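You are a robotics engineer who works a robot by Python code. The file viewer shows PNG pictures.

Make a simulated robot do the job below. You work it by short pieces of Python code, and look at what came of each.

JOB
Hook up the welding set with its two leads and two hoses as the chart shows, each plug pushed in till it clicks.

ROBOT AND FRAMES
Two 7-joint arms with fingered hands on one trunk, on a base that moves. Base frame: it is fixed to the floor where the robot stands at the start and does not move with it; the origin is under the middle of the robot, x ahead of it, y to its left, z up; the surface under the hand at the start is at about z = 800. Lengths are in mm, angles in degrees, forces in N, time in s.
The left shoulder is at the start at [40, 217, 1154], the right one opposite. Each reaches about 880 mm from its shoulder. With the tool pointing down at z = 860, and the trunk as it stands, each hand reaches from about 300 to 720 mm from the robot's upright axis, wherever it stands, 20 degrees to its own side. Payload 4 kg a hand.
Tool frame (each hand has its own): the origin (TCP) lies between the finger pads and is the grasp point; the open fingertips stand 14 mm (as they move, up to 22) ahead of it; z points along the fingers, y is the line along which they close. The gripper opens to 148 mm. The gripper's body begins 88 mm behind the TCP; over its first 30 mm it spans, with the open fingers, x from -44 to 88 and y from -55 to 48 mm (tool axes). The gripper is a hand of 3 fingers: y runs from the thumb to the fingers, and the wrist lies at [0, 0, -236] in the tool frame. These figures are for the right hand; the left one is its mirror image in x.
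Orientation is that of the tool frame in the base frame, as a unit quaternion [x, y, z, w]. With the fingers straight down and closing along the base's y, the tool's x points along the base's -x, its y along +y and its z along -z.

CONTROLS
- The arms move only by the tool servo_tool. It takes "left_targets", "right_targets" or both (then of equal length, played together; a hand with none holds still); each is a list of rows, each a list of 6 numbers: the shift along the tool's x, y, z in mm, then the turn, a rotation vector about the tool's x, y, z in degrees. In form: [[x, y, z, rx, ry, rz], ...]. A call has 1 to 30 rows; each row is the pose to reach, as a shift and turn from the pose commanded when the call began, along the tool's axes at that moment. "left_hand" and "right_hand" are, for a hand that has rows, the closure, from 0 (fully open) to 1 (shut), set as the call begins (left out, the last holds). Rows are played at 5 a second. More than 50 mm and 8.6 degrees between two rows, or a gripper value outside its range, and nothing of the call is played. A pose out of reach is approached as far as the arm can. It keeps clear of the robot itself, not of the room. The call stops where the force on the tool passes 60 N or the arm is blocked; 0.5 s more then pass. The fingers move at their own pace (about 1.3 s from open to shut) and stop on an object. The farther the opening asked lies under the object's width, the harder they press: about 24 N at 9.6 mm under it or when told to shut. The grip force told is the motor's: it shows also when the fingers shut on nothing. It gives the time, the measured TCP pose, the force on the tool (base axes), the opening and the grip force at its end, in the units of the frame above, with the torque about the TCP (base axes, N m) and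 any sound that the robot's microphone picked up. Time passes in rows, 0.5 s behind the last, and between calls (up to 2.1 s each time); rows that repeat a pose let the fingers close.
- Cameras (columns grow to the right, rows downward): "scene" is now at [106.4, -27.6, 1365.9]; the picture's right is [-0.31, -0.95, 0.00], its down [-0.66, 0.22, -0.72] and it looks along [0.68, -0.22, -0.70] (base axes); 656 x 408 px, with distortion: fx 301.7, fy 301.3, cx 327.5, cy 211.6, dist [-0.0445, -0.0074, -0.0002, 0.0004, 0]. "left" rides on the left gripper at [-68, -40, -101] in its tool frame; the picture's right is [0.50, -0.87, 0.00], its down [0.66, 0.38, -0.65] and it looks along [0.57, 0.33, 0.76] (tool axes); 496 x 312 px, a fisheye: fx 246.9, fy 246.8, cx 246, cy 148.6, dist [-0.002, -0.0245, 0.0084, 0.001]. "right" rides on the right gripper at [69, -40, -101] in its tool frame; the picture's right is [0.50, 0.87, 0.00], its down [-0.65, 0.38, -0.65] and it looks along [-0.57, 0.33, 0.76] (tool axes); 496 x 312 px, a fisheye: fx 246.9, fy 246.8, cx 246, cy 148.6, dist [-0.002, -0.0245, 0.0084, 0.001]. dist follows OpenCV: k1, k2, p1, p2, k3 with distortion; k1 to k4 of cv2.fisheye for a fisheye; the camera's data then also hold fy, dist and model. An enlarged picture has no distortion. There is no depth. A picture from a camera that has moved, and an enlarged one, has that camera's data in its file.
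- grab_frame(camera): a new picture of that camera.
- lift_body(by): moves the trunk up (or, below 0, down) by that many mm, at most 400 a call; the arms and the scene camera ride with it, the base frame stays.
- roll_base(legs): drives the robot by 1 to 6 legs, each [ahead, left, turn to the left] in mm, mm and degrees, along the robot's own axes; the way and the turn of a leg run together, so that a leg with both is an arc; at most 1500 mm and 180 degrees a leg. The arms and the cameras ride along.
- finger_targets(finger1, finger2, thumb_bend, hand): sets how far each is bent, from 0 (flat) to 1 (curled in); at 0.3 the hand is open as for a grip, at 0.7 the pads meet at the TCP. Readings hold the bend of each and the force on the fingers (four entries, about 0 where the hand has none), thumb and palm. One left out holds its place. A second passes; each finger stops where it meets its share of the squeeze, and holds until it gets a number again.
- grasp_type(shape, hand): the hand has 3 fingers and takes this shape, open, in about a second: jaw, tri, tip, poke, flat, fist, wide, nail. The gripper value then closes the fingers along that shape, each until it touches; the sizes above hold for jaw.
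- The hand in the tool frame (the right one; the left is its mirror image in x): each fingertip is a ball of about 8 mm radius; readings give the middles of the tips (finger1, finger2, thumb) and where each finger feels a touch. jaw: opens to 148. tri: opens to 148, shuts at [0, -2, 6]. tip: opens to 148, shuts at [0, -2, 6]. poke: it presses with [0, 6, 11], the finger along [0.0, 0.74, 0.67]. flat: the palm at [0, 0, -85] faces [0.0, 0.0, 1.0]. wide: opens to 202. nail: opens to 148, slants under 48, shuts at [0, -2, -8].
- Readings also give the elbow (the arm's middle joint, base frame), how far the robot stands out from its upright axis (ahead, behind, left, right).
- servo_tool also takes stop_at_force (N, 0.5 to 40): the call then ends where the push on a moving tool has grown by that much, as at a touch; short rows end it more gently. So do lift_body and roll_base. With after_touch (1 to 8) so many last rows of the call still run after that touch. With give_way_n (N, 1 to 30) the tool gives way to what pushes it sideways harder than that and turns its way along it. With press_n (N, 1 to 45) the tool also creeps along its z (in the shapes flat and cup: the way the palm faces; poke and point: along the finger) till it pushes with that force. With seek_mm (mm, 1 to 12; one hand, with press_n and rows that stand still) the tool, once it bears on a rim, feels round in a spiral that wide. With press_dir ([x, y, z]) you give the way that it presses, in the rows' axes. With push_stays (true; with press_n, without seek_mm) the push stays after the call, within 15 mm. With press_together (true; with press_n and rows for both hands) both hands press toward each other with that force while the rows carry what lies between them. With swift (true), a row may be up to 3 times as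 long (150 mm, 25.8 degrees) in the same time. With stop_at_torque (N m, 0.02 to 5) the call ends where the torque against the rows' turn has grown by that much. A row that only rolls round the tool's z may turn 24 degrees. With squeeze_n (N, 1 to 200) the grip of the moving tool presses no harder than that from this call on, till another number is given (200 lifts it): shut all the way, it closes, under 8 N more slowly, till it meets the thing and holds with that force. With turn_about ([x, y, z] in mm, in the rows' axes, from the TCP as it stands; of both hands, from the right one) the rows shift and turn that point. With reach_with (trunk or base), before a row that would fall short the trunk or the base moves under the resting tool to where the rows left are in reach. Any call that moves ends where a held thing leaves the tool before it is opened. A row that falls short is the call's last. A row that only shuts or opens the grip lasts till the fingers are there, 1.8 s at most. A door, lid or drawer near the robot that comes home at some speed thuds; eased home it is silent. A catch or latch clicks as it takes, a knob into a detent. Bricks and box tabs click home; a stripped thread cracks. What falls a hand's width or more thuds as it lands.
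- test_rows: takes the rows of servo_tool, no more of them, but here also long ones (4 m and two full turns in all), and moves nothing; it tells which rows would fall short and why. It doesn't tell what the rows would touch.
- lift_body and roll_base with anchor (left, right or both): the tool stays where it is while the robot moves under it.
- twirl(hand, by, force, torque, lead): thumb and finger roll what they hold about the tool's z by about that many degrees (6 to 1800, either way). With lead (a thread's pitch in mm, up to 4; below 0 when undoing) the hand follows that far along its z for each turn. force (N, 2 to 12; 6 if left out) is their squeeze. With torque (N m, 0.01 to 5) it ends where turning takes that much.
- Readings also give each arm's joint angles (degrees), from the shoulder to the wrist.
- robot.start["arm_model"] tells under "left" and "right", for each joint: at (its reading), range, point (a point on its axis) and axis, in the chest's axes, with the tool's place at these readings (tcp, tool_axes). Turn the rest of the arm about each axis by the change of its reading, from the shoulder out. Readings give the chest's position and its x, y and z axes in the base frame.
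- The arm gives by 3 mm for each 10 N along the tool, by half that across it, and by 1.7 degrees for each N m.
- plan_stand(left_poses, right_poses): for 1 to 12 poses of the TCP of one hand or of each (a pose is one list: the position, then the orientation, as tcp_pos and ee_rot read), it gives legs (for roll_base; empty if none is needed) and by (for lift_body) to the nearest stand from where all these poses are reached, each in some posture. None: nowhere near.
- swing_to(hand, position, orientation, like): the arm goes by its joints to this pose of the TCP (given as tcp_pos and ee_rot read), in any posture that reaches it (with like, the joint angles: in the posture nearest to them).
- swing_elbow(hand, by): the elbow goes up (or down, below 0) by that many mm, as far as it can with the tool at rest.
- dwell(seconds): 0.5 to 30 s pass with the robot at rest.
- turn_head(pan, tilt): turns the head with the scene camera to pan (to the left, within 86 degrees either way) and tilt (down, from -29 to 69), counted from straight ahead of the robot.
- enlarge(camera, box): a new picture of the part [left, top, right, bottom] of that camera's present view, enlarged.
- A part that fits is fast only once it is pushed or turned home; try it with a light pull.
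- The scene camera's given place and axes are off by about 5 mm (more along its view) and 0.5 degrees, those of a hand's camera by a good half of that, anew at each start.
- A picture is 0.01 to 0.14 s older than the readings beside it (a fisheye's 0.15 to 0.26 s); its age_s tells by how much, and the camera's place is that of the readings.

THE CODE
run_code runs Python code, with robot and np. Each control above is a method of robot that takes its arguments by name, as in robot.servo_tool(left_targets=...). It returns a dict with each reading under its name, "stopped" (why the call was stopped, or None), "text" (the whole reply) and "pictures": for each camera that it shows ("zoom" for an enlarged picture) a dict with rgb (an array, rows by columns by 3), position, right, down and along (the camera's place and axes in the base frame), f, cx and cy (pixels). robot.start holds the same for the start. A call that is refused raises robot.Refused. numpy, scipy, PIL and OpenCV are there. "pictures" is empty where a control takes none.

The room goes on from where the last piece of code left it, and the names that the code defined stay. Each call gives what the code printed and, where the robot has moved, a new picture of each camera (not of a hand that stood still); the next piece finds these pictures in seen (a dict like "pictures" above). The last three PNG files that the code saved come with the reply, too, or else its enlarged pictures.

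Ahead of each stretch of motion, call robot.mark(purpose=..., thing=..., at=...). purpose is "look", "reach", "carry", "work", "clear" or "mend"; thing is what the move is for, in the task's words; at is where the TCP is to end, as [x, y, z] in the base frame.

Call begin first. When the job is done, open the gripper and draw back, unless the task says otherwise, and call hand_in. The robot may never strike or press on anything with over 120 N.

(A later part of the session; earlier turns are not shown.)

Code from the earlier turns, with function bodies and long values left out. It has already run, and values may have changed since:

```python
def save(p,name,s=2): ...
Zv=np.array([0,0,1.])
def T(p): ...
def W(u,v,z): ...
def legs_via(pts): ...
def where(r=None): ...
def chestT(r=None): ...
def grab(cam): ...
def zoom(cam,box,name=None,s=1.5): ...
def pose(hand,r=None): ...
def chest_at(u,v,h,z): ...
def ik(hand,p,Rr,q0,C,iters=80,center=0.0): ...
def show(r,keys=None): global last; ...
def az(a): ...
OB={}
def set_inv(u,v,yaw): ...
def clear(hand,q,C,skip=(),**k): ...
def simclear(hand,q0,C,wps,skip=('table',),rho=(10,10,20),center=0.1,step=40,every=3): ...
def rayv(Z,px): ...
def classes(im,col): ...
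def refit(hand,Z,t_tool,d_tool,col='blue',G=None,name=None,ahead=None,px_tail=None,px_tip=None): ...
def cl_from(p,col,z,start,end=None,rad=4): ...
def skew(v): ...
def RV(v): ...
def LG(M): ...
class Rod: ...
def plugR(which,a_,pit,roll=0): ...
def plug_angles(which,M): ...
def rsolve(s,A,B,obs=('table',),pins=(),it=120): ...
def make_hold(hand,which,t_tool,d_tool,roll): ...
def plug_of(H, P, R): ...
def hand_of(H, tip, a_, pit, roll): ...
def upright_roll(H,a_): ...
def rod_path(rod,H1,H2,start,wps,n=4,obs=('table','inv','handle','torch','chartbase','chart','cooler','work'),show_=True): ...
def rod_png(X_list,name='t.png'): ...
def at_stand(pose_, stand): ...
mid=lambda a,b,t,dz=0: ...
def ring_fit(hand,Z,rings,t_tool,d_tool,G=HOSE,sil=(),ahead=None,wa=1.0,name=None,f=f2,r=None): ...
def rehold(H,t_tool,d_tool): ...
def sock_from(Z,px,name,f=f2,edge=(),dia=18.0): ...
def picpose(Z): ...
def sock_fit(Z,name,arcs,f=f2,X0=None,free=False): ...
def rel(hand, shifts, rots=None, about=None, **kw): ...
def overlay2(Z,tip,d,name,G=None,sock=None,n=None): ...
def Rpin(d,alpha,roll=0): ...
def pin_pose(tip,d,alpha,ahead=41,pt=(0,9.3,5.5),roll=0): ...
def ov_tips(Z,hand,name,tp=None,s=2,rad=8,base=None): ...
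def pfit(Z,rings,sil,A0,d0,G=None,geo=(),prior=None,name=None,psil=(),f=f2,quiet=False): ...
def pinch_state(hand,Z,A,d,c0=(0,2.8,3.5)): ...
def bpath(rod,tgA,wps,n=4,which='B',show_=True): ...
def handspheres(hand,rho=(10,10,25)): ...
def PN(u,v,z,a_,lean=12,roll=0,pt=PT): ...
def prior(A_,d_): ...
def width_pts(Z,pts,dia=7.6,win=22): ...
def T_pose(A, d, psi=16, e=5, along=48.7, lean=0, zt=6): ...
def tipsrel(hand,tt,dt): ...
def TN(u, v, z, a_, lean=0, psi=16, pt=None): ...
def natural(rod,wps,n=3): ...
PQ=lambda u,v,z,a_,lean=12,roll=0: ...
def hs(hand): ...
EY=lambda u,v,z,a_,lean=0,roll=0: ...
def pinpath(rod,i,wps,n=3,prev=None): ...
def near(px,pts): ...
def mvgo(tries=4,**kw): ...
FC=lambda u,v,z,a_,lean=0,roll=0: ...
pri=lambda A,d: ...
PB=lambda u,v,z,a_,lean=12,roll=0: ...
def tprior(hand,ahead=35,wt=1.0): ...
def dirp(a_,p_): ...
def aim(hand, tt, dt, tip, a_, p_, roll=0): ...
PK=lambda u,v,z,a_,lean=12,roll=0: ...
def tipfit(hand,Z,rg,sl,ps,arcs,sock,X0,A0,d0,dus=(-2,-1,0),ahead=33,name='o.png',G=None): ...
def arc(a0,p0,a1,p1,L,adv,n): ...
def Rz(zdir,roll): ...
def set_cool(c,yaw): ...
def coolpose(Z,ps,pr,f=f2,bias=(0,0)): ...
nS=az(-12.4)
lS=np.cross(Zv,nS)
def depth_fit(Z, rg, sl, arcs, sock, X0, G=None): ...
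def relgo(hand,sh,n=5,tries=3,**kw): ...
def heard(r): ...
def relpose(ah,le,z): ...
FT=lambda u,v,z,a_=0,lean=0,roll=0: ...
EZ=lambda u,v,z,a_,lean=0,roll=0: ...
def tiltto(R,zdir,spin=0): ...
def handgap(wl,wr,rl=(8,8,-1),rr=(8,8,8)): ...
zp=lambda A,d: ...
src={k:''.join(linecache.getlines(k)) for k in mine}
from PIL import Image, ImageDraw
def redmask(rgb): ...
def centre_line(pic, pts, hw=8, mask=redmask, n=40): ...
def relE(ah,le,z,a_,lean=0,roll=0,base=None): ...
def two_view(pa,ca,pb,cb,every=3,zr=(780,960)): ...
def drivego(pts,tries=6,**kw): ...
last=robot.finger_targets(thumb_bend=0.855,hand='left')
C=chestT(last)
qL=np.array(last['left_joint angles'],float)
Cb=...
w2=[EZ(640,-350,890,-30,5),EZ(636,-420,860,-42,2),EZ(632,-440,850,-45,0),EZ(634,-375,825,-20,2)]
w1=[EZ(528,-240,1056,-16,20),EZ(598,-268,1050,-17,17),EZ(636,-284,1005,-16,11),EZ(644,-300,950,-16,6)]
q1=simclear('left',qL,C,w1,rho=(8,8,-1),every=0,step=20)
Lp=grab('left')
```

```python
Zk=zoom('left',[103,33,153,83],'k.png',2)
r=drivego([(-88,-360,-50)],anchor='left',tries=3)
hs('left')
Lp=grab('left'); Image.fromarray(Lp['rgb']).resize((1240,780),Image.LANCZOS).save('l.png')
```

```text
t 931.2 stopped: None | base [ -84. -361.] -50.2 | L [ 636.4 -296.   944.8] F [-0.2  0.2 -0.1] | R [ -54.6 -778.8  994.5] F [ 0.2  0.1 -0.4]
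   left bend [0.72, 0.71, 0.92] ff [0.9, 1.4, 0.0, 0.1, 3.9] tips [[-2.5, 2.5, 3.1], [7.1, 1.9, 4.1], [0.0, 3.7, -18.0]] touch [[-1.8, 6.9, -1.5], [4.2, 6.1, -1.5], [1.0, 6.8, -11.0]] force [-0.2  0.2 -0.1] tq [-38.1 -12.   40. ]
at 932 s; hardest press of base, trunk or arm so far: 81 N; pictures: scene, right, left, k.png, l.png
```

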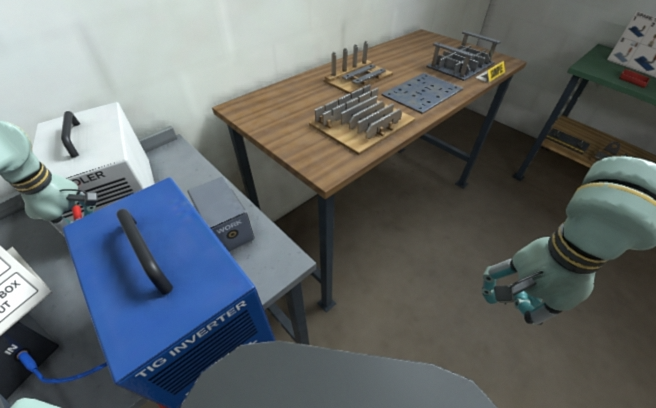

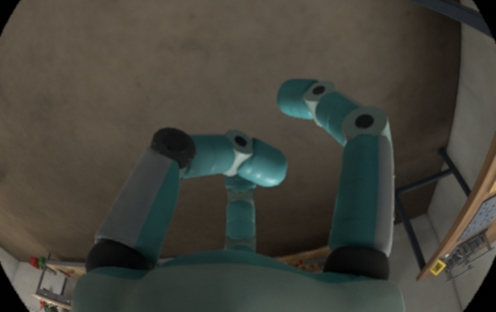

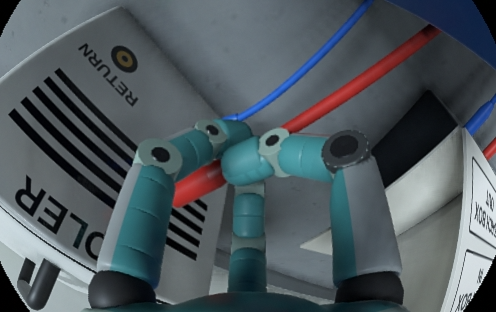

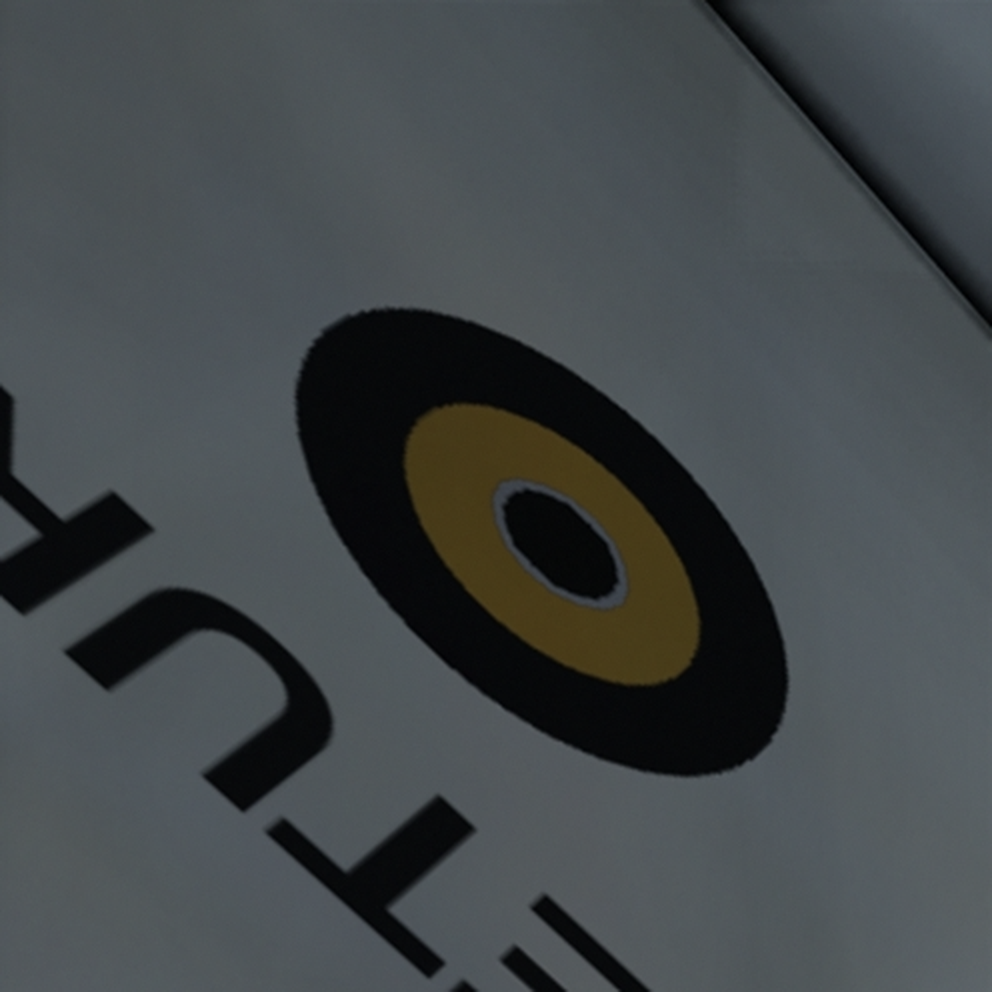

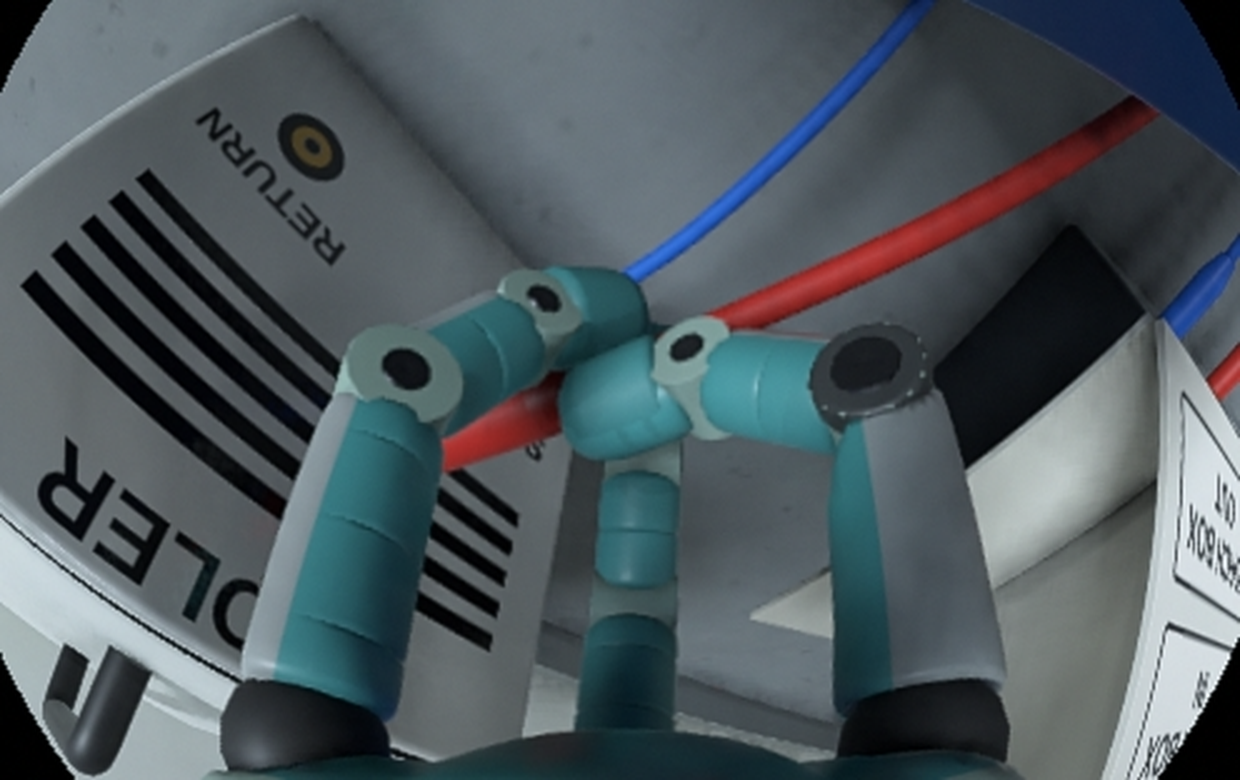

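```python
XR=sock_fit(Zk,'RETURN',{30.2:[(390,307),(296,400),(350,555),(500,705),(690,776),(788,680),(720,505),(550,362)],18:[(462,403),(404,460),(450,575),(560,665),(640,686),(701,630),(650,510),(550,433)],8.4:[(520,479),(493,510),(540,585),(600,609),(629,578),(590,510)]},X0=W(706,-391,861),free=True)
Z=zoom('left',[130,50,340,220],'z.png',2)
r=robot.test_rows(left_targets=[[0,0,0,0,0,0]]); P,R=pose('left')
import ast
print([R.inv().apply(np.array(t)-P).round(1) for t in ast.literal_eval(r['text'].split('frame): ')[1].split('\n')[0])])
```

```text
socket [ 708.1 -390.7  860.9] rms 0.22
[array([-4.4,  6.3,  3.5]), array([5.9, 5.4, 4.4]), array([ -1.1,   6.3, -17.6])]
at 932 s; hardest press of base, trunk or arm so far: 81 N; pictures: scene, z.png
```

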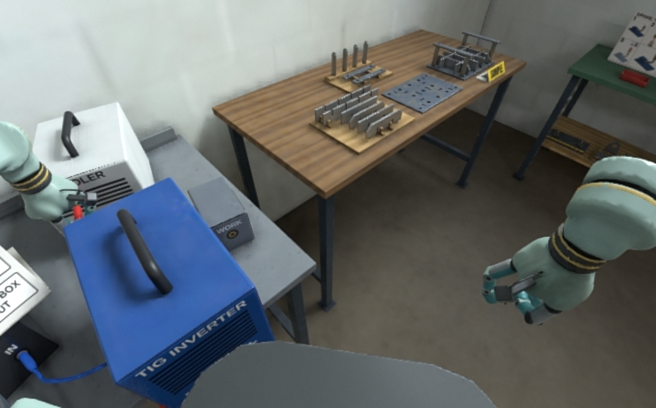

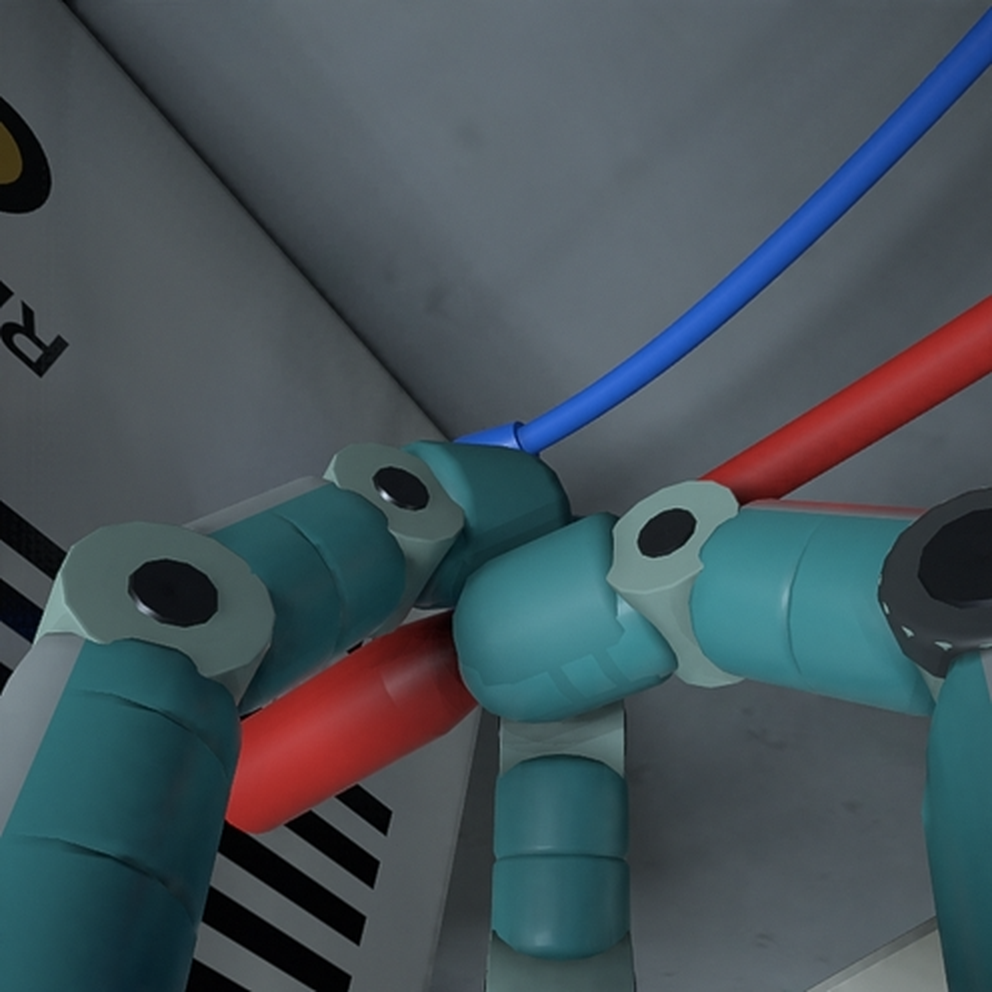

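```python
set_inv(372,-393.5,0)
C=chestT(last); qL=np.array(last['left_joint angles'],float)
w2=[EZ(640,-335,915,-27,2,-2),EZ(634,-385,885,-40,-2,-3),EZ(628,-440,872,-52,-4,-3)]
q2=simclear('left',qL,C,w2,rho=(8,8,-1),every=2,step=20)
for p,Rr in w2: print('tip',T(p+Rr.apply([0,74,3])).round(),'face u',708+0.22*(T(p+Rr.apply([0,74,3]))[1]+391))
print([ (k,OB[k][0].round(),OB[k][2].round()) for k in ('work','cooler','inv')])
```

```text
0 tcp [ 636. -300.  941.] err 0 q [ 73.  82. -81.  87. 113. -93.  66.] mg 51 elb [ 433.  -82. 1213.] [(18, 'inv', 'cam'), (57, 'cooler', 'finger')]
2 tcp [ 636. -329.  915.] err 0 q [ 71.  76. -81.  81. 115. -92.  56.] mg 49 elb [ 446. -113. 1199.] [(18, 'inv', 'cam'), (44, 'cooler', 'finger')]
4 tcp [ 633. -360.  893.] err 0 q [ 70.  70. -81.  74. 116. -93.  48.] mg 48 elb [ 457. -149. 1184.] [(15, 'inv', 'cam'), (33, 'cooler', 'finger')]
6 tcp [ 629. -395.  877.] err 0 q [ 70.  63. -81.  68. 117. -96.  40.] mg 47 elb [ 464. -189. 1171.] [(11, 'inv', 'cam'), (23, 'cooler', 'finger')]
8 tcp [ 626. -429.  868.] err 0 q [ 70.  57. -81.  62. 117. -98.  34.] mg 47 elb [ 466. -227. 1162.] [(7, 'inv', 'cam'), (15, 'cooler', 'finger')]
9 tcp [ 625. -437.  866.] err 0 q [ 71.  55. -81.  61. 117. -99.  33.] mg 47 elb [ 466. -235. 1160.] [(6, 'inv', 'cam'), (13, 'cooler', 'finger')]
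worst (6, 'inv', 'cam', 9)
tip [ 703. -367.  908.] face u 713.2566146138786
tip [ 687. -430.  874.] face u 699.3706377360169
tip [ 670. -495.  858.] face u 685.1247775816961
[('work', array([ 557., -566.,  855.]), array([78., 49., 54.])), ('cooler', array([ 873., -370.,  911.]), array([157., 108., 109.])), ('inv', array([ 372., -394.,  926.]), array([158.,  99., 125.]))]
at 932 s; hardest press of base, trunk or arm so far: 81 N; pictures: none, as the robot has not moved
```

```python
w2=[EZ(640,-335,915,-27,2,-2),EZ(635,-385,885,-40,-3,-3),EZ(631,-430,872,-50,-5,-3)]
r=mvgo(left=w2,step=12,blend=20,hold=1,stop_at_force=4,tries=2); hs('left')
Lp=grab('left'); Image.fromarray(Lp['rgb']).resize((1240,780),Image.LANCZOS).save('l.png')
last2=robot.turn_head(pan=55,tilt=50); last=last2
```

```text
left at [ 632.4 -388.7  877.8] err [ 4.5 38.  11.4] deg 8.1 elbow [ 461.3 -186.2 1172.6] q [69.5, 63.8, -79.9, 67.8, 118.0, -97.6, 40.6]
t 937.9 stopped: stopped in row 12 (left hand): the force on the tool changed by as much as was asked; the commanded pose now lies on the row's line, as far along as the tool got | base [ -84. -361.] -50.3 | L [ 632.4 -388.7  877.8] F [1.1 0.8 0.5] | R [ -54.6 -779.1  994.5] F [-0.6 -0.2 -0.1]
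   left bend [0.72, 0.71, 0.92] ff [0.0, 0.0, 0.0, 0.1, 1.5] tips [[-2.5, 2.5, 3.1], [5.9, 2.2, 4.2], [0.0, 3.7, -18.0]] touch [None, None, [2.4, 9.9, -12.8]] force [1.1 0.8 0.5] tq [ 29.1  40.6 -70. ]
at 939 s; hardest press of base, trunk or arm so far: 81 N; pictures: scene, left, l.png
```

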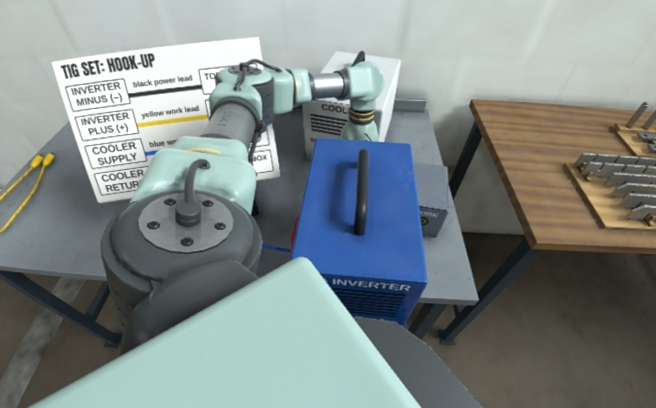

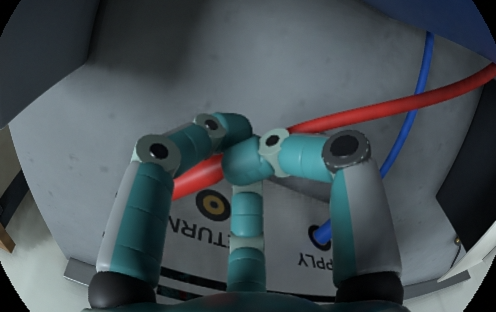

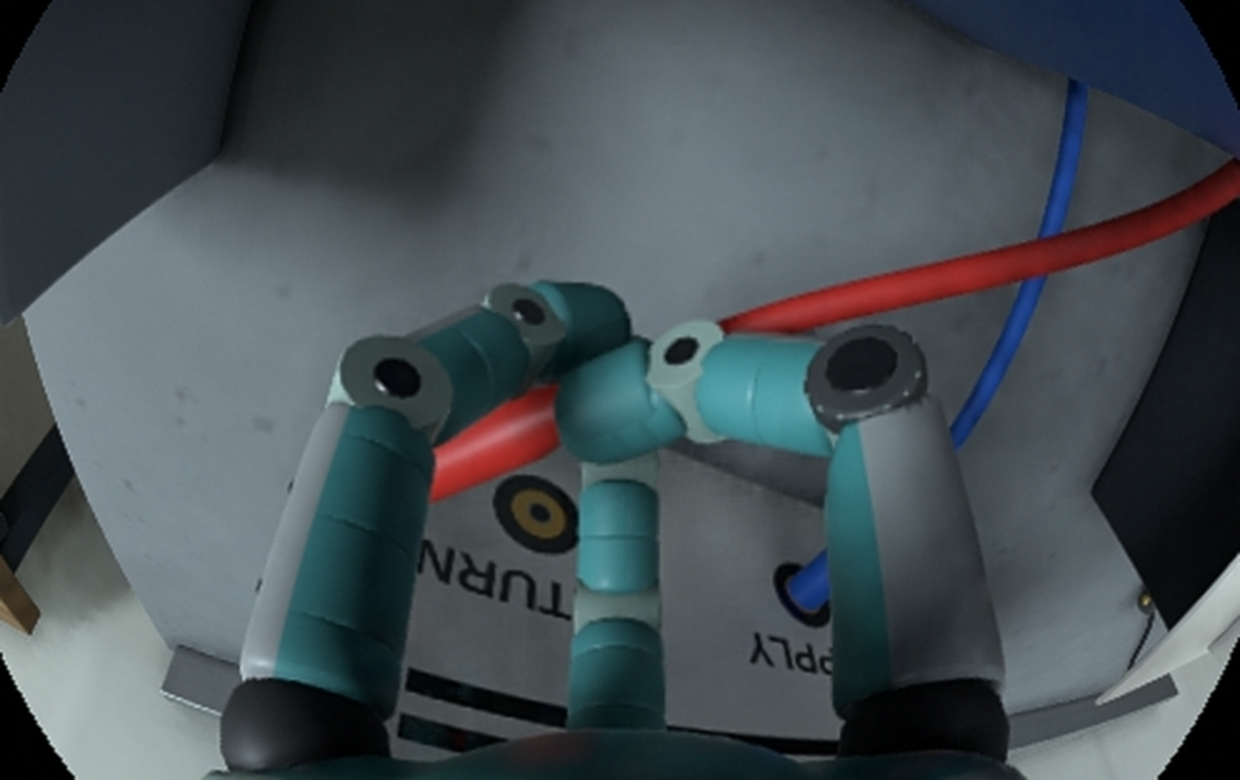

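```python
set_inv(380,-393.5,0)
C=chestT(last); qL=np.array(last['left_joint angles'],float)
w3=[EZ(632,-382,882,-25,0,0),EZ(622,-372,880,0,0,0),EZ(616,-372,878,30,0,0),EZ(616,-374,878,58,0,0)]
q2=simclear('left',qL,C,w3,rho=(8,8,-1),every=2,step=20)
robot.mark(purpose='work',thing='red hose',at=[float(x) for x in w3[-1][0]])
r=mvgo(left=w3[:3],step=12,blend=8,hold=1,tries=3); hs('left')
Lp=grab('left'); Image.fromarray(Lp['rgb']).resize((1240,780),Image.LANCZOS).save('l.png')
```

```text
0 tcp [ 629. -384.  878.] err 0 q [ 69.  65. -80.  69. 117. -96.  45.] mg 47 elb [ 461. -179. 1172.] [(4, 'inv', 'cam'), (27, 'cooler', 'finger')]
2 tcp [ 627. -380.  876.] err 0 q [ 70.  67. -82.  75. 113. -92.  63.] mg 51 elb [ 459. -166. 1175.] [(7, 'inv', 'cam'), (41, 'cooler', 'body')]
4 tcp [ 621. -374.  875.] err 0 q [ 70.  68. -84.  77. 112. -91.  79.] mg 52 elb [ 457. -158. 1178.] [(17, 'inv', 'cam'), (48, 'cooler', 'body')]
6 tcp [ 616. -373.  873.] err 0 q [ 71.  69. -85.  79. 112. -90.  96.] mg 52 elb [ 457. -155. 1181.] [(27, 'inv', 'thumb'), (48, 'cooler', 'finger')]
8 tcp [ 614. -374.  872.] err 0 q [ 71.  69. -87.  79. 112. -89. 112.] mg 52 elb [ 457. -154. 1182.] [(27, 'inv', 'thumb'), (44, 'cooler', 'finger')]
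10 tcp [ 613. -375.  872.] err 0 q [ 72.  69. -88.  79. 112. -89. 128.] mg 44 elb [ 457. -156. 1184.] [(32, 'inv', 'thumb'), (41, 'cooler', 'finger')]
12 tcp [ 614. -377.  872.] err 0 q [ 73.  68. -89.  79. 113. -88. 142.] mg 30 elb [ 458. -158. 1185.] [(33, 'cooler', 'cam'), (36, 'inv', 'body')]
13 tcp [ 614. -377.  872.] err 0 q [ 73.  68. -90.  79. 113. -88. 145.] mg 27 elb [ 458. -159. 1185.] [(29, 'cooler', 'cam'), (36, 'inv', 'body')]
worst (4, 'inv', 'cam', 0)
left at [ 612.8 -376.3  874.6] err [ 0.3 -2.3  2.6] deg 0.3 elbow [ 456.6 -151.8 1184.4] q [70.9, 69.4, -85.5, 80.7, 111.7, -90.0, 118.2]
t 943.3 stopped: None | base [ -84. -361.] -50.2 | L [ 612.8 -376.3  874.6] F [-0.3  1.9 -0.6] | R [ -54.7 -778.8  994.6] F [ 0.3  0.5 -0.3]
   left bend [0.73, 0.7, 0.91] ff [1.7, 0.0, 0.0, 0.0, 1.5] tips [[-2.0, 1.3, 1.0], [8.3, 6.1, 4.4], [0.1, 4.3, -17.0]] touch [[-4.7, 6.4, -3.8], None, [-1.5, 10.3, -11.0]] force [-0.3  1.9 -0.6] tq [-25.6 -18.6 -90. ]
at 943 s; hardest press of base, trunk or arm so far: 81 N; pictures: scene, left, l.png
```

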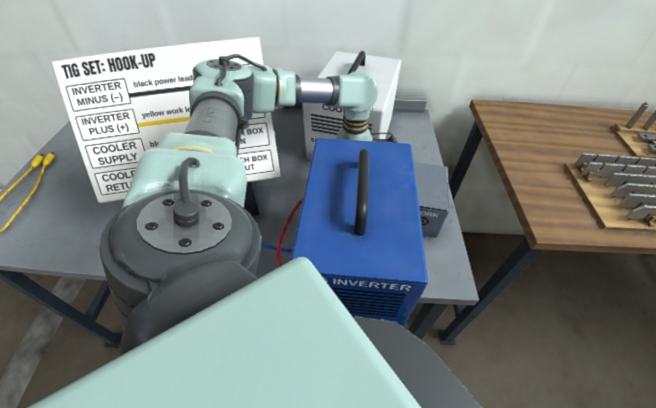

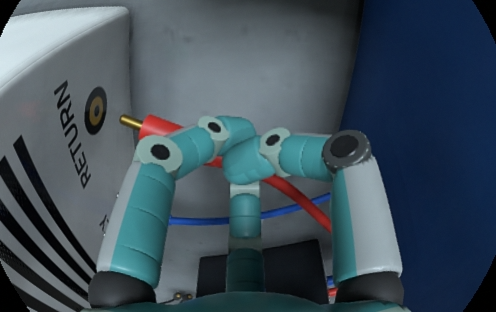

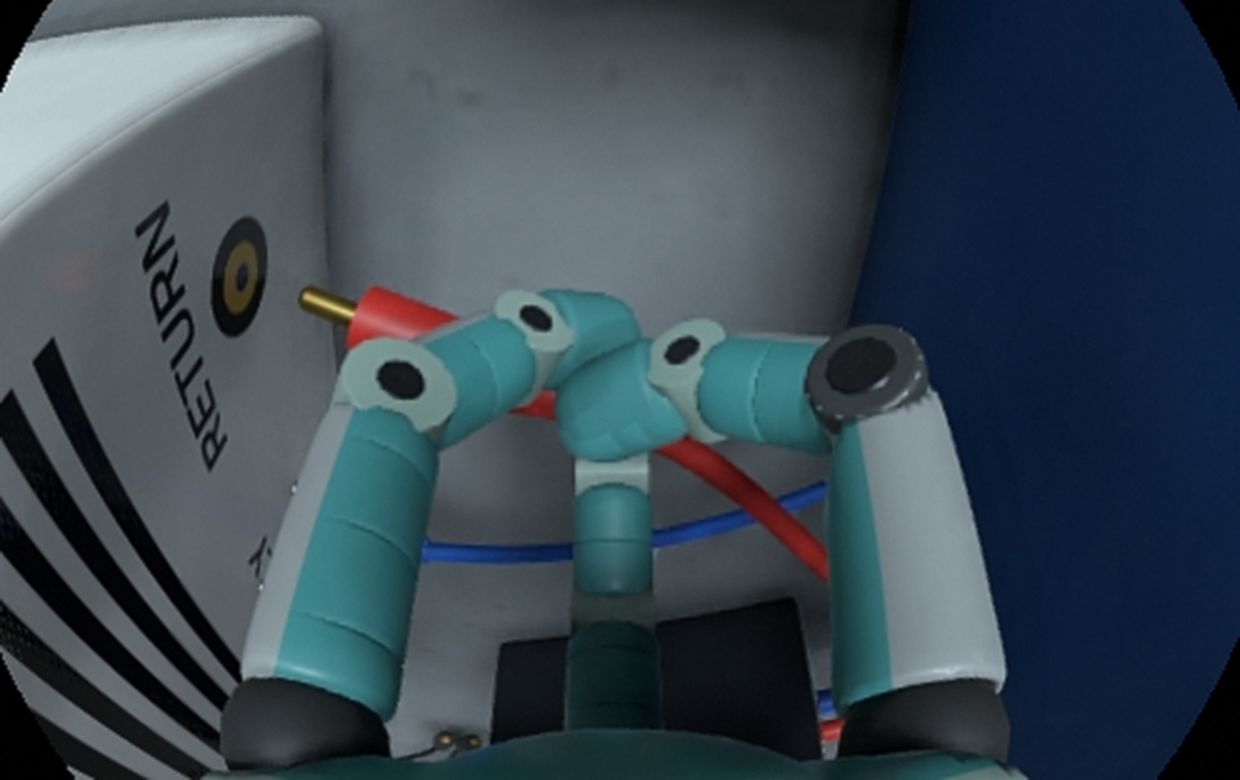

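```python
Z=zoom('left',[75,75,205,175],'z.png',2); hs('left')
```

```text
left bend [0.73, 0.7, 0.91] ff [1.7, 0.0, 0.0, 0.0, 1.5] tips [[-2.0, 1.3, 1.0], [8.3, 6.1, 4.4], [0.1, 4.3, -17.0]] touch [[-4.7, 6.4, -3.8], None, [-1.5, 10.3, -11.0]] force [-0.3  1.9 -0.6] tq [-25.6 -18.6 -90. ]
at 943 s; hardest press of base, trunk or arm so far: 81 N; pictures: z.png
```

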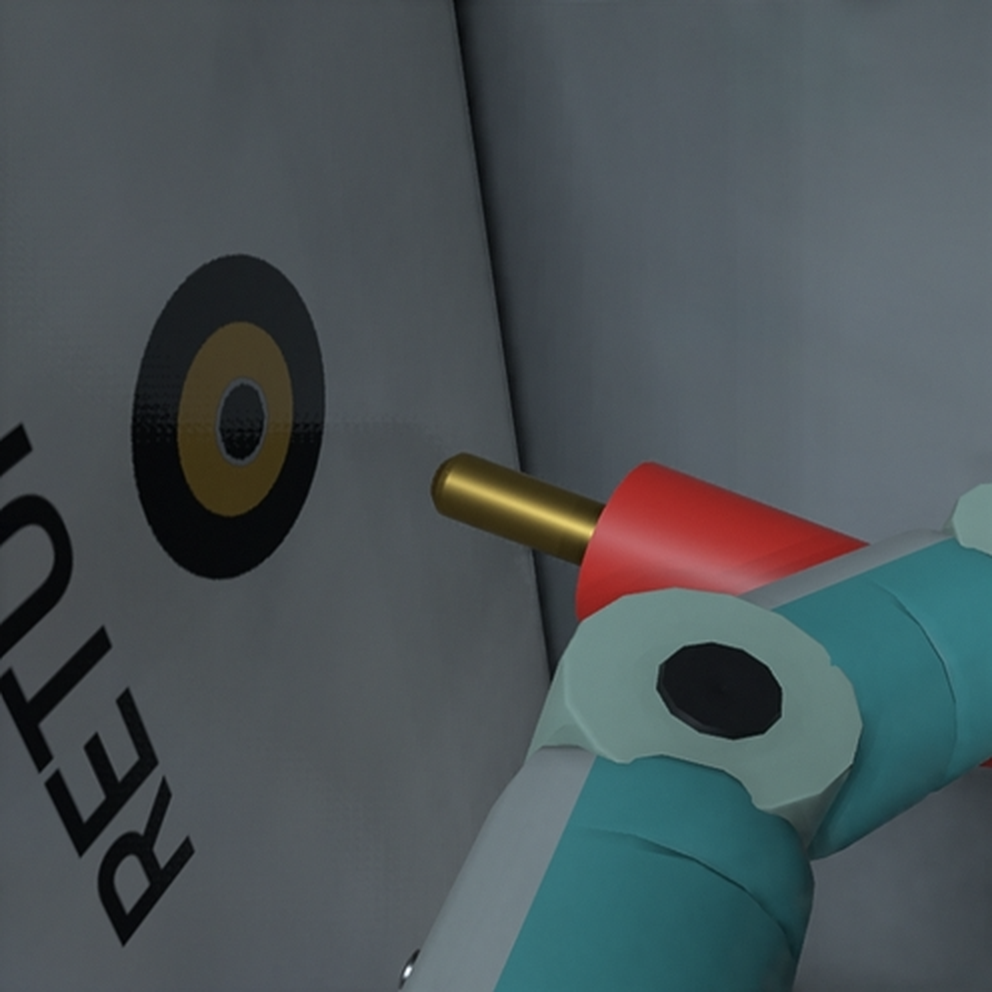

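```python
P,R=pose('left')
def eyeprior(hand,c,wt=0.5):
    P,R=pose(hand); X=P+R.apply(c)
    return lambda A,d:list(wt*((X-A)-d*((X-A)@d)))
rg={'face':[(645,462),(620,484),(598,520),(583,560),(577,600)],'tip':[(455,455),(437,472),(432,492),(440,510)]}
sl=[(700,482),(780,512),(860,542)]; ps=[(490,462),(540,481),(595,501),(480,526),(530,544),(575,562)]
arcs={30.2:[(240,254),(175,292),(132,440),(155,540),(218,579),(285,535),(325,400),(305,300)],18:[(243,322),(198,350),(177,430),(195,495),(230,516),(275,480),(294,405),(280,345)],8.4:[(243,377),(218,420),(239,466),(268,420)]}
Sr=sock_fit(Z,'RETURN',arcs,X0=XR,free=True)
for wt in (0.0,0.5):
    A1,d1,_=pfit(Z,rg,sl,W(685,-392,875),az(-15),psil=ps,prior=eyeprior('left',(-0.5,8,-6.5),wt),name='o.png')
    B_=np.c_[nS,lS,Zv]; print('tip-socket',((A1-Sr)@B_).round(1),'in hand',R.inv().apply(A1-P).round(1),R.inv().apply(d1).round(2).tolist()); s_=(A1-P-R.apply([-.5,8,-6.5]))@d1; print(' ahead',s_,R.inv().apply(A1-d1*s_-P))
```

```text
socket [ 706.8 -390.4  861.1] rms 0.27
pfit rms 0.09 tip [ 681.4 -391.7  873.4] az -22.8 pitch -6.3 {}
tip-socket [-24.5  -6.7  12.3] in hand [-47.6  51.7   1.4] [-0.79, 0.6, 0.11]
 ahead 64.45584529396862 [ 3.4 13.  -5.7]
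pfit rms 0.42 tip [ 680.3 -392.3  875. ] az -20.1 pitch -7.1 {}
tip-socket [-25.5  -7.5  13.9] in hand [-47.6  50.5  -0.2] [-0.76, 0.64, 0.13]
 ahead 63.65235352536326 [ 0.9 10.  -8.2]
at 943 s; hardest press of base, trunk or arm so far: 81 N; pictures: o.png
```

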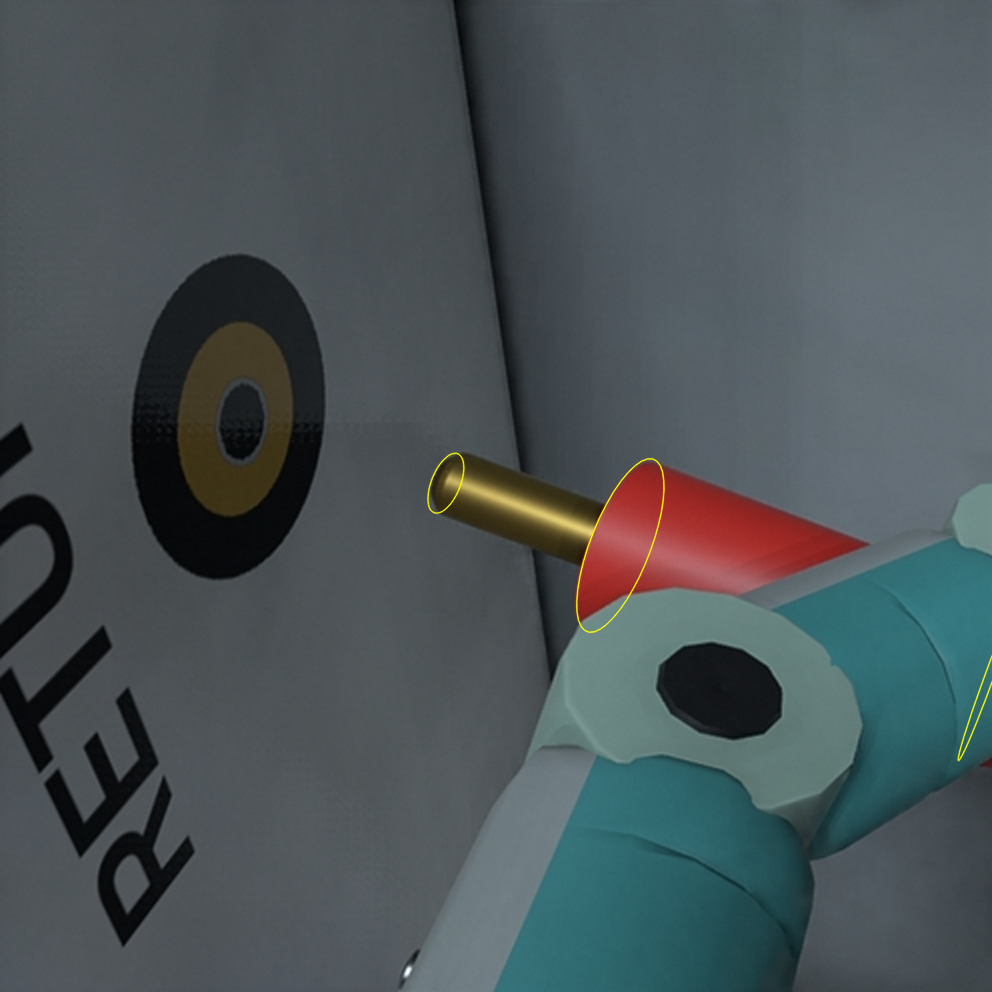

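```python
A1=W(681,-392,874); tgt=Sr-nS*8
rv=Zv*6-lS*5.5
robot.mark(purpose='work',thing='red hose plug',at=[float(x) for x in Sr-nS*60])
ts=np.r_[np.sin(np.linspace(0,np.pi/2,7)[1:])**1.5,1]
r=rel('left',[(tgt-A1)*t for t in ts],[rv*t for t in ts],about=A1)
Z=zoom('left',[85,85,185,165],'z.png',2)
```

```text
moved [ 16.9  -4.4 -22.1] | None | heard None | F [-0.5  1.7  0.4]
   left bend [0.73, 0.69, 0.91] ff [1.5, 0.1, 0.0, 0.0, 0.7] tips [[-1.8, 1.7, 1.9], [8.3, 6.1, 4.4], [-0.3, 3.2, -16.6]] touch [[-6.0, 7.6, -2.3], None, [-1.2, 9.6, -10.8]] force [-0.5  1.7  0.4] tq [ -9.5  -3.  -40. ]
at 945 s; hardest press of base, trunk or arm so far: 81 N; pictures: scene, left, z.png
```

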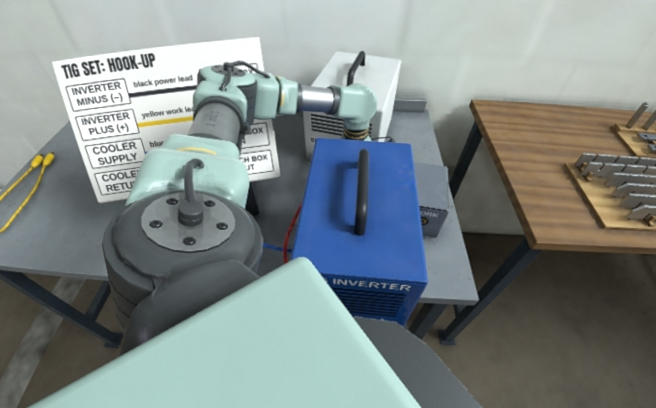

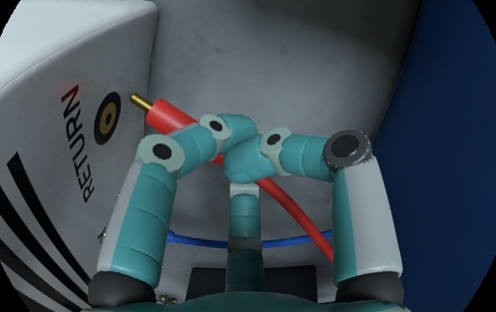

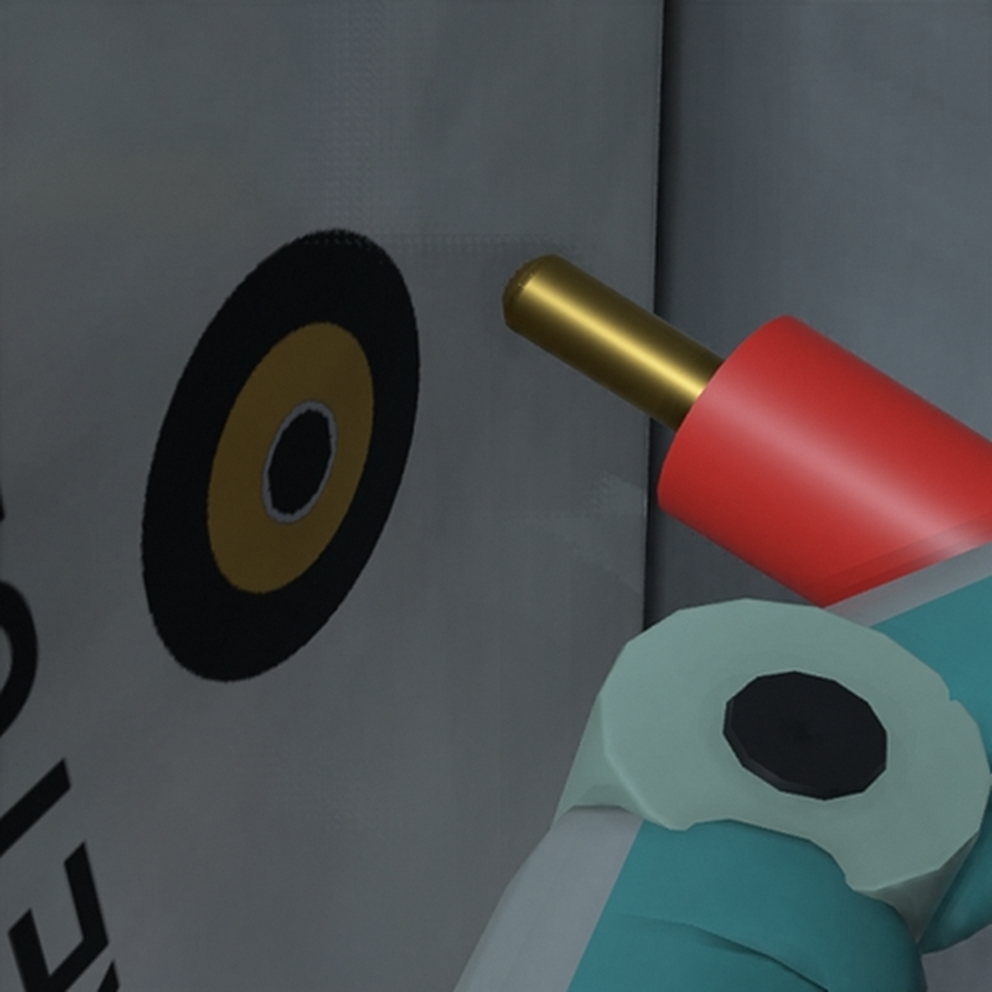

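```python
import inspect
Z=zoom('left',[85,85,185,165],'z.png',2)
pl=grab('left'); save(pl,'l.png',2)
ps=grab('scene'); save(ps,'s.png',2)
print(T(pose('left')[0])); hs('left')
print(len(src)); print(src[-1] if isinstance(src,list) else list(src.keys())[-5:])
```

```text
[ 629.7 -380.8  852.5]
   left bend [0.73, 0.69, 0.91] ff [1.5, 0.1, 0.0, 0.0, 0.7] tips [[-1.8, 1.7, 1.9], [8.3, 6.1, 4.4], [-0.3, 3.2, -16.6]] touch [[-6.0, 7.6, -2.3], None, [-1.2, 9.6, -10.8]] force [-0.5  1.7  0.4] tq [ -9.5  -3.  -40. ]
437
['code432', 'code433', 'code434', 'code435', 'code436']
at 945 s; hardest press of base, trunk or arm so far: 81 N; pictures: z.png, l.png, s.png
```

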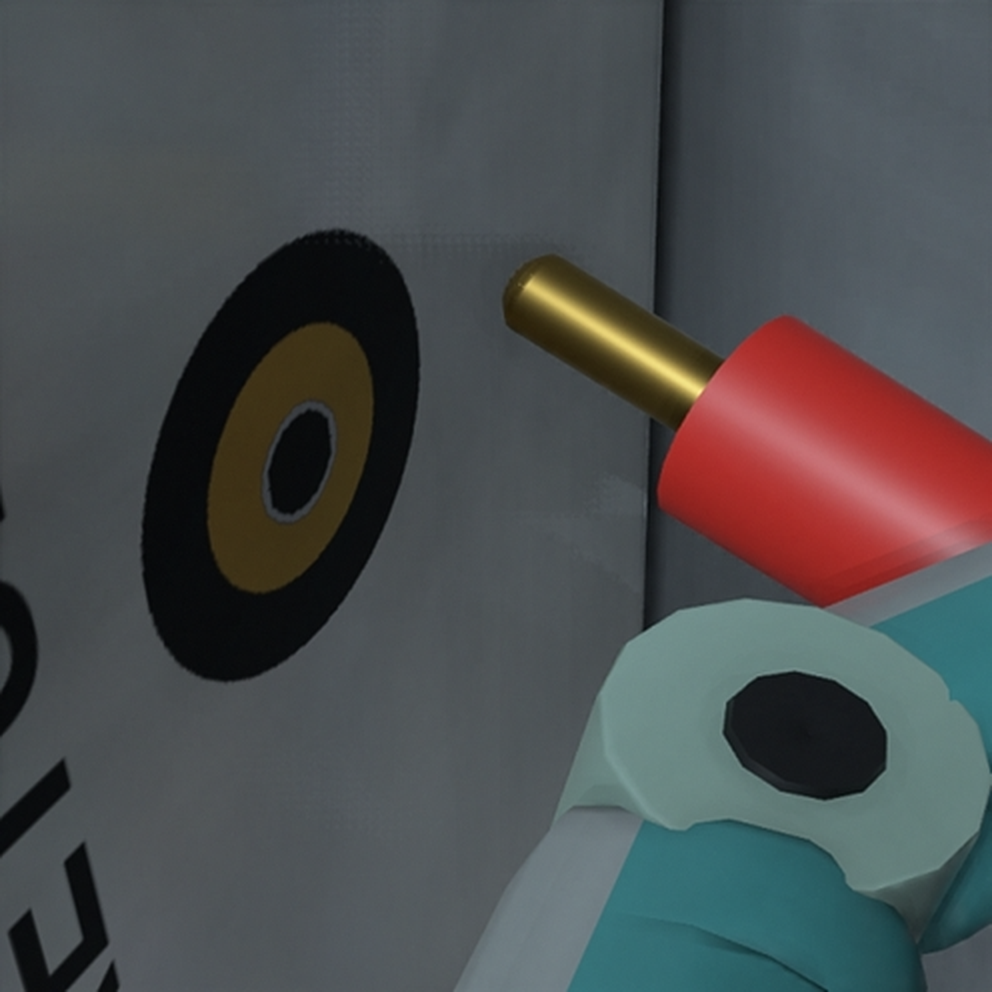

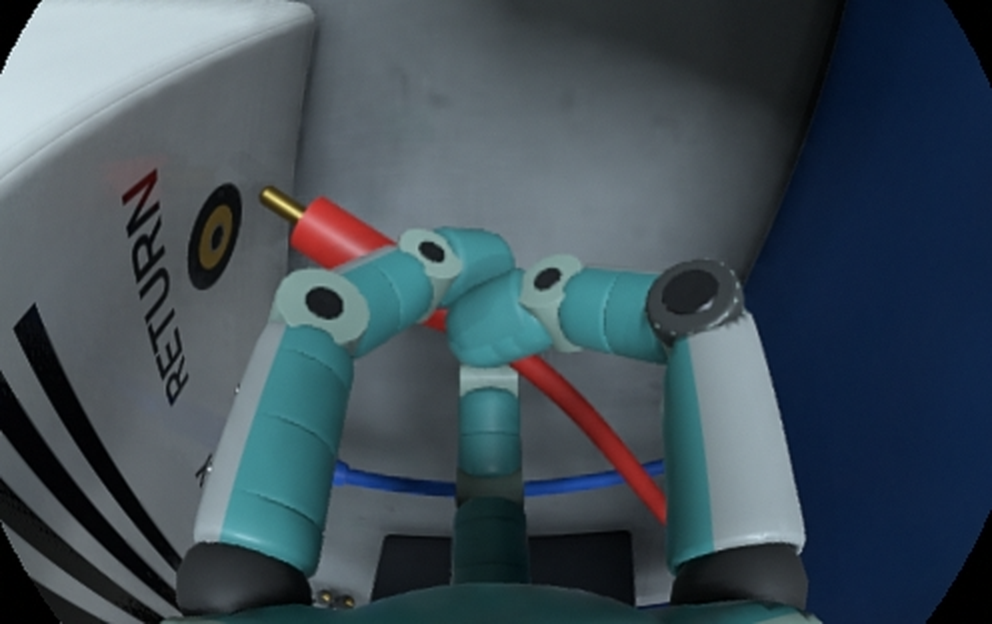

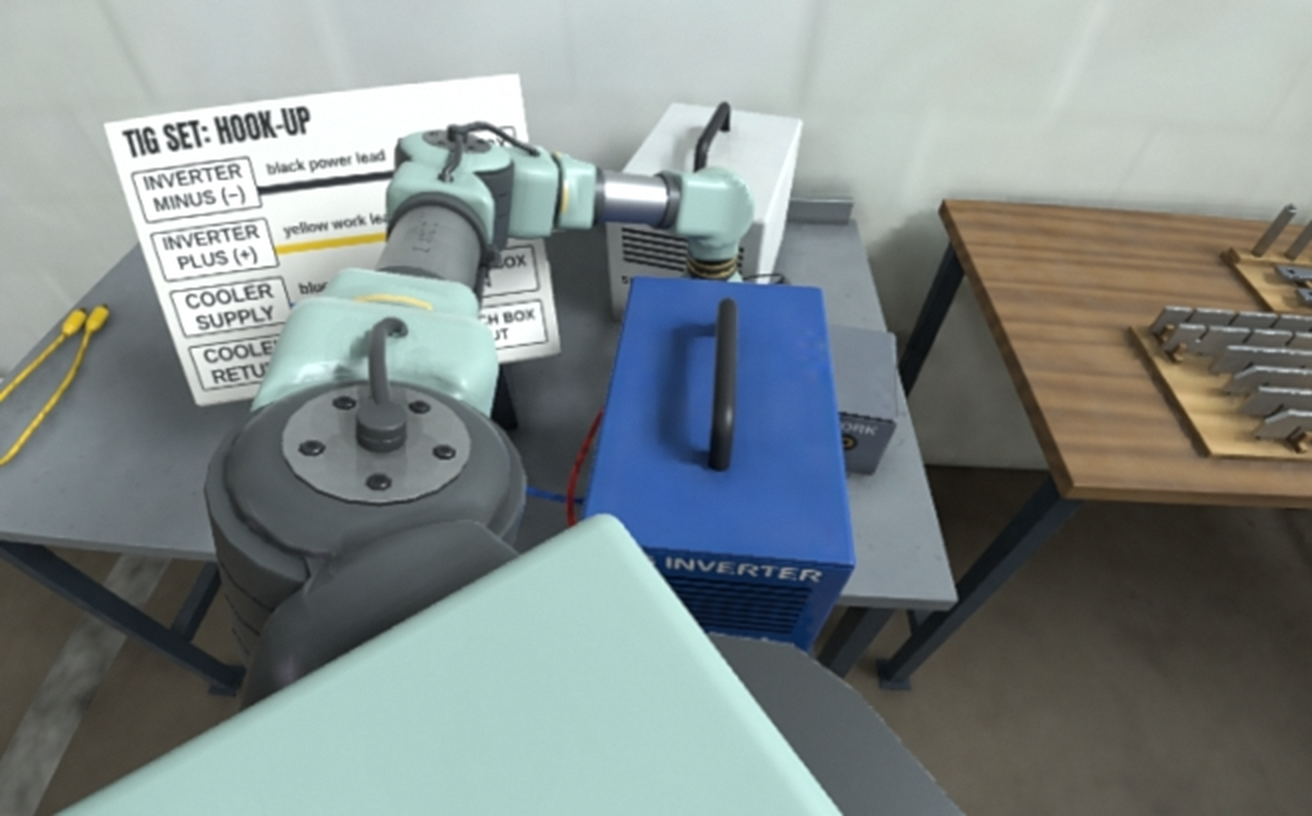

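```python
arcs={30.2:[(342,229),(400,272),(419,365),(396,500),(330,622),(228,682),(165,642),(141,545),(161,410),(225,299)],18:[(325,322),(373,395),(350,500),(258,594),(208,510),(240,390)],8.4:[(313,400),(336,440),(287,522),(263,480)]}
Ss=sock_fit(Z,'RETURN',arcs,X0=XR,free=True)
P,R=pose('left')
rg={'face':[(785,316),(752,334),(712,380),(680,428),(658,488)],'tip':[(545,254),(516,274),(503,300),(509,326)]}
sl=[(850,355),(950,419),(720,543),(800,592)]; ps_=[(600,278),(700,343),(560,361),(660,419)]
for wt in (0.05,0.3):
    A,d,g=pfit(Z,rg,sl,Ss-nS*10,az(-25),prior=eyeprior('left',(-0.5,8,-6.5),wt),psil=ps_,name='o.png')
    print(((A-Ss)@np.c_[nS,lS,Zv]).round(1)); pinch_state('left',Z,A,d,c0=(-0.5,8,-6.5))
    for s_ in (48.6,55,62.7,70): print(s_,R.inv().apply(A-d*s_-P).round(1))
print(last['left_joints'] if 'left_joints' in last else [k for k in last])
```

```text
socket [ 705.9 -389.2  860.8] rms 0.25
pfit rms 0.19 tip [ 694.4 -397.8  849.7] az -26.2 pitch -7.2 {}
[ -9.4 -10.9 -11. ]
  in hand: tip [-51.4  41.2   8.5] a_rel 12.2 yaw -59.8 ahead 62.4 pivot [ 2.5 12.8 -4.7]
48.6 [-9.3 20.  -1.3]
55 [-3.7 17.1 -2.7]
62.7 [ 2.9 13.6 -4.4]
70 [ 9.2 10.3 -5.9]
pfit rms 0.33 tip [ 692.9 -399.   852.1] az -24.3 pitch -8.3 {}
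[-10.6 -12.4  -8.7]
  in hand: tip [-51.7  39.5   6. ] a_rel 13.4 yaw -57.6 ahead 61.3 pivot [ 0.1  9.9 -8.2]
48.6 [-10.5  17.   -4.8]
55 [-5.1 13.9 -6.3]
62.7 [ 1.4 10.2 -8.1]
70 [ 7.6  6.7 -9.8]
['stopped', 'text', 'time_s', 'left_tcp_pos', 'left_ee_rot', 'left_contact_force', 'left_torque', 'left_grip_width', 'left_grip_force', 'left_shape', 'left_bend', 'left_finger forces', 'left_fingertips', 'left_touch', 'left_joint angles', 'left_elbow', 'right_tcp_pos', 'right_ee_rot', 'right_contact_force', 'right_torque', 'right_grip_width', 'right_grip_force', 'right_shape', 'right_bend', 'right_finger forces', 'right_fingertips', 'right_joint angles', 'right_elbow', "left joints allow a turn about the tool's z of", 'trunk travel left (down, up)', 'robot x, y, heading', 'stands out', 'chest position', 'chest axes', 'head pan, tilt', 'hardest press of base, trunk or arm so far', 'stops so far', 'pictures']
at 945 s; hardest press of base, trunk or arm so far: 81 N; pictures: o.png
```

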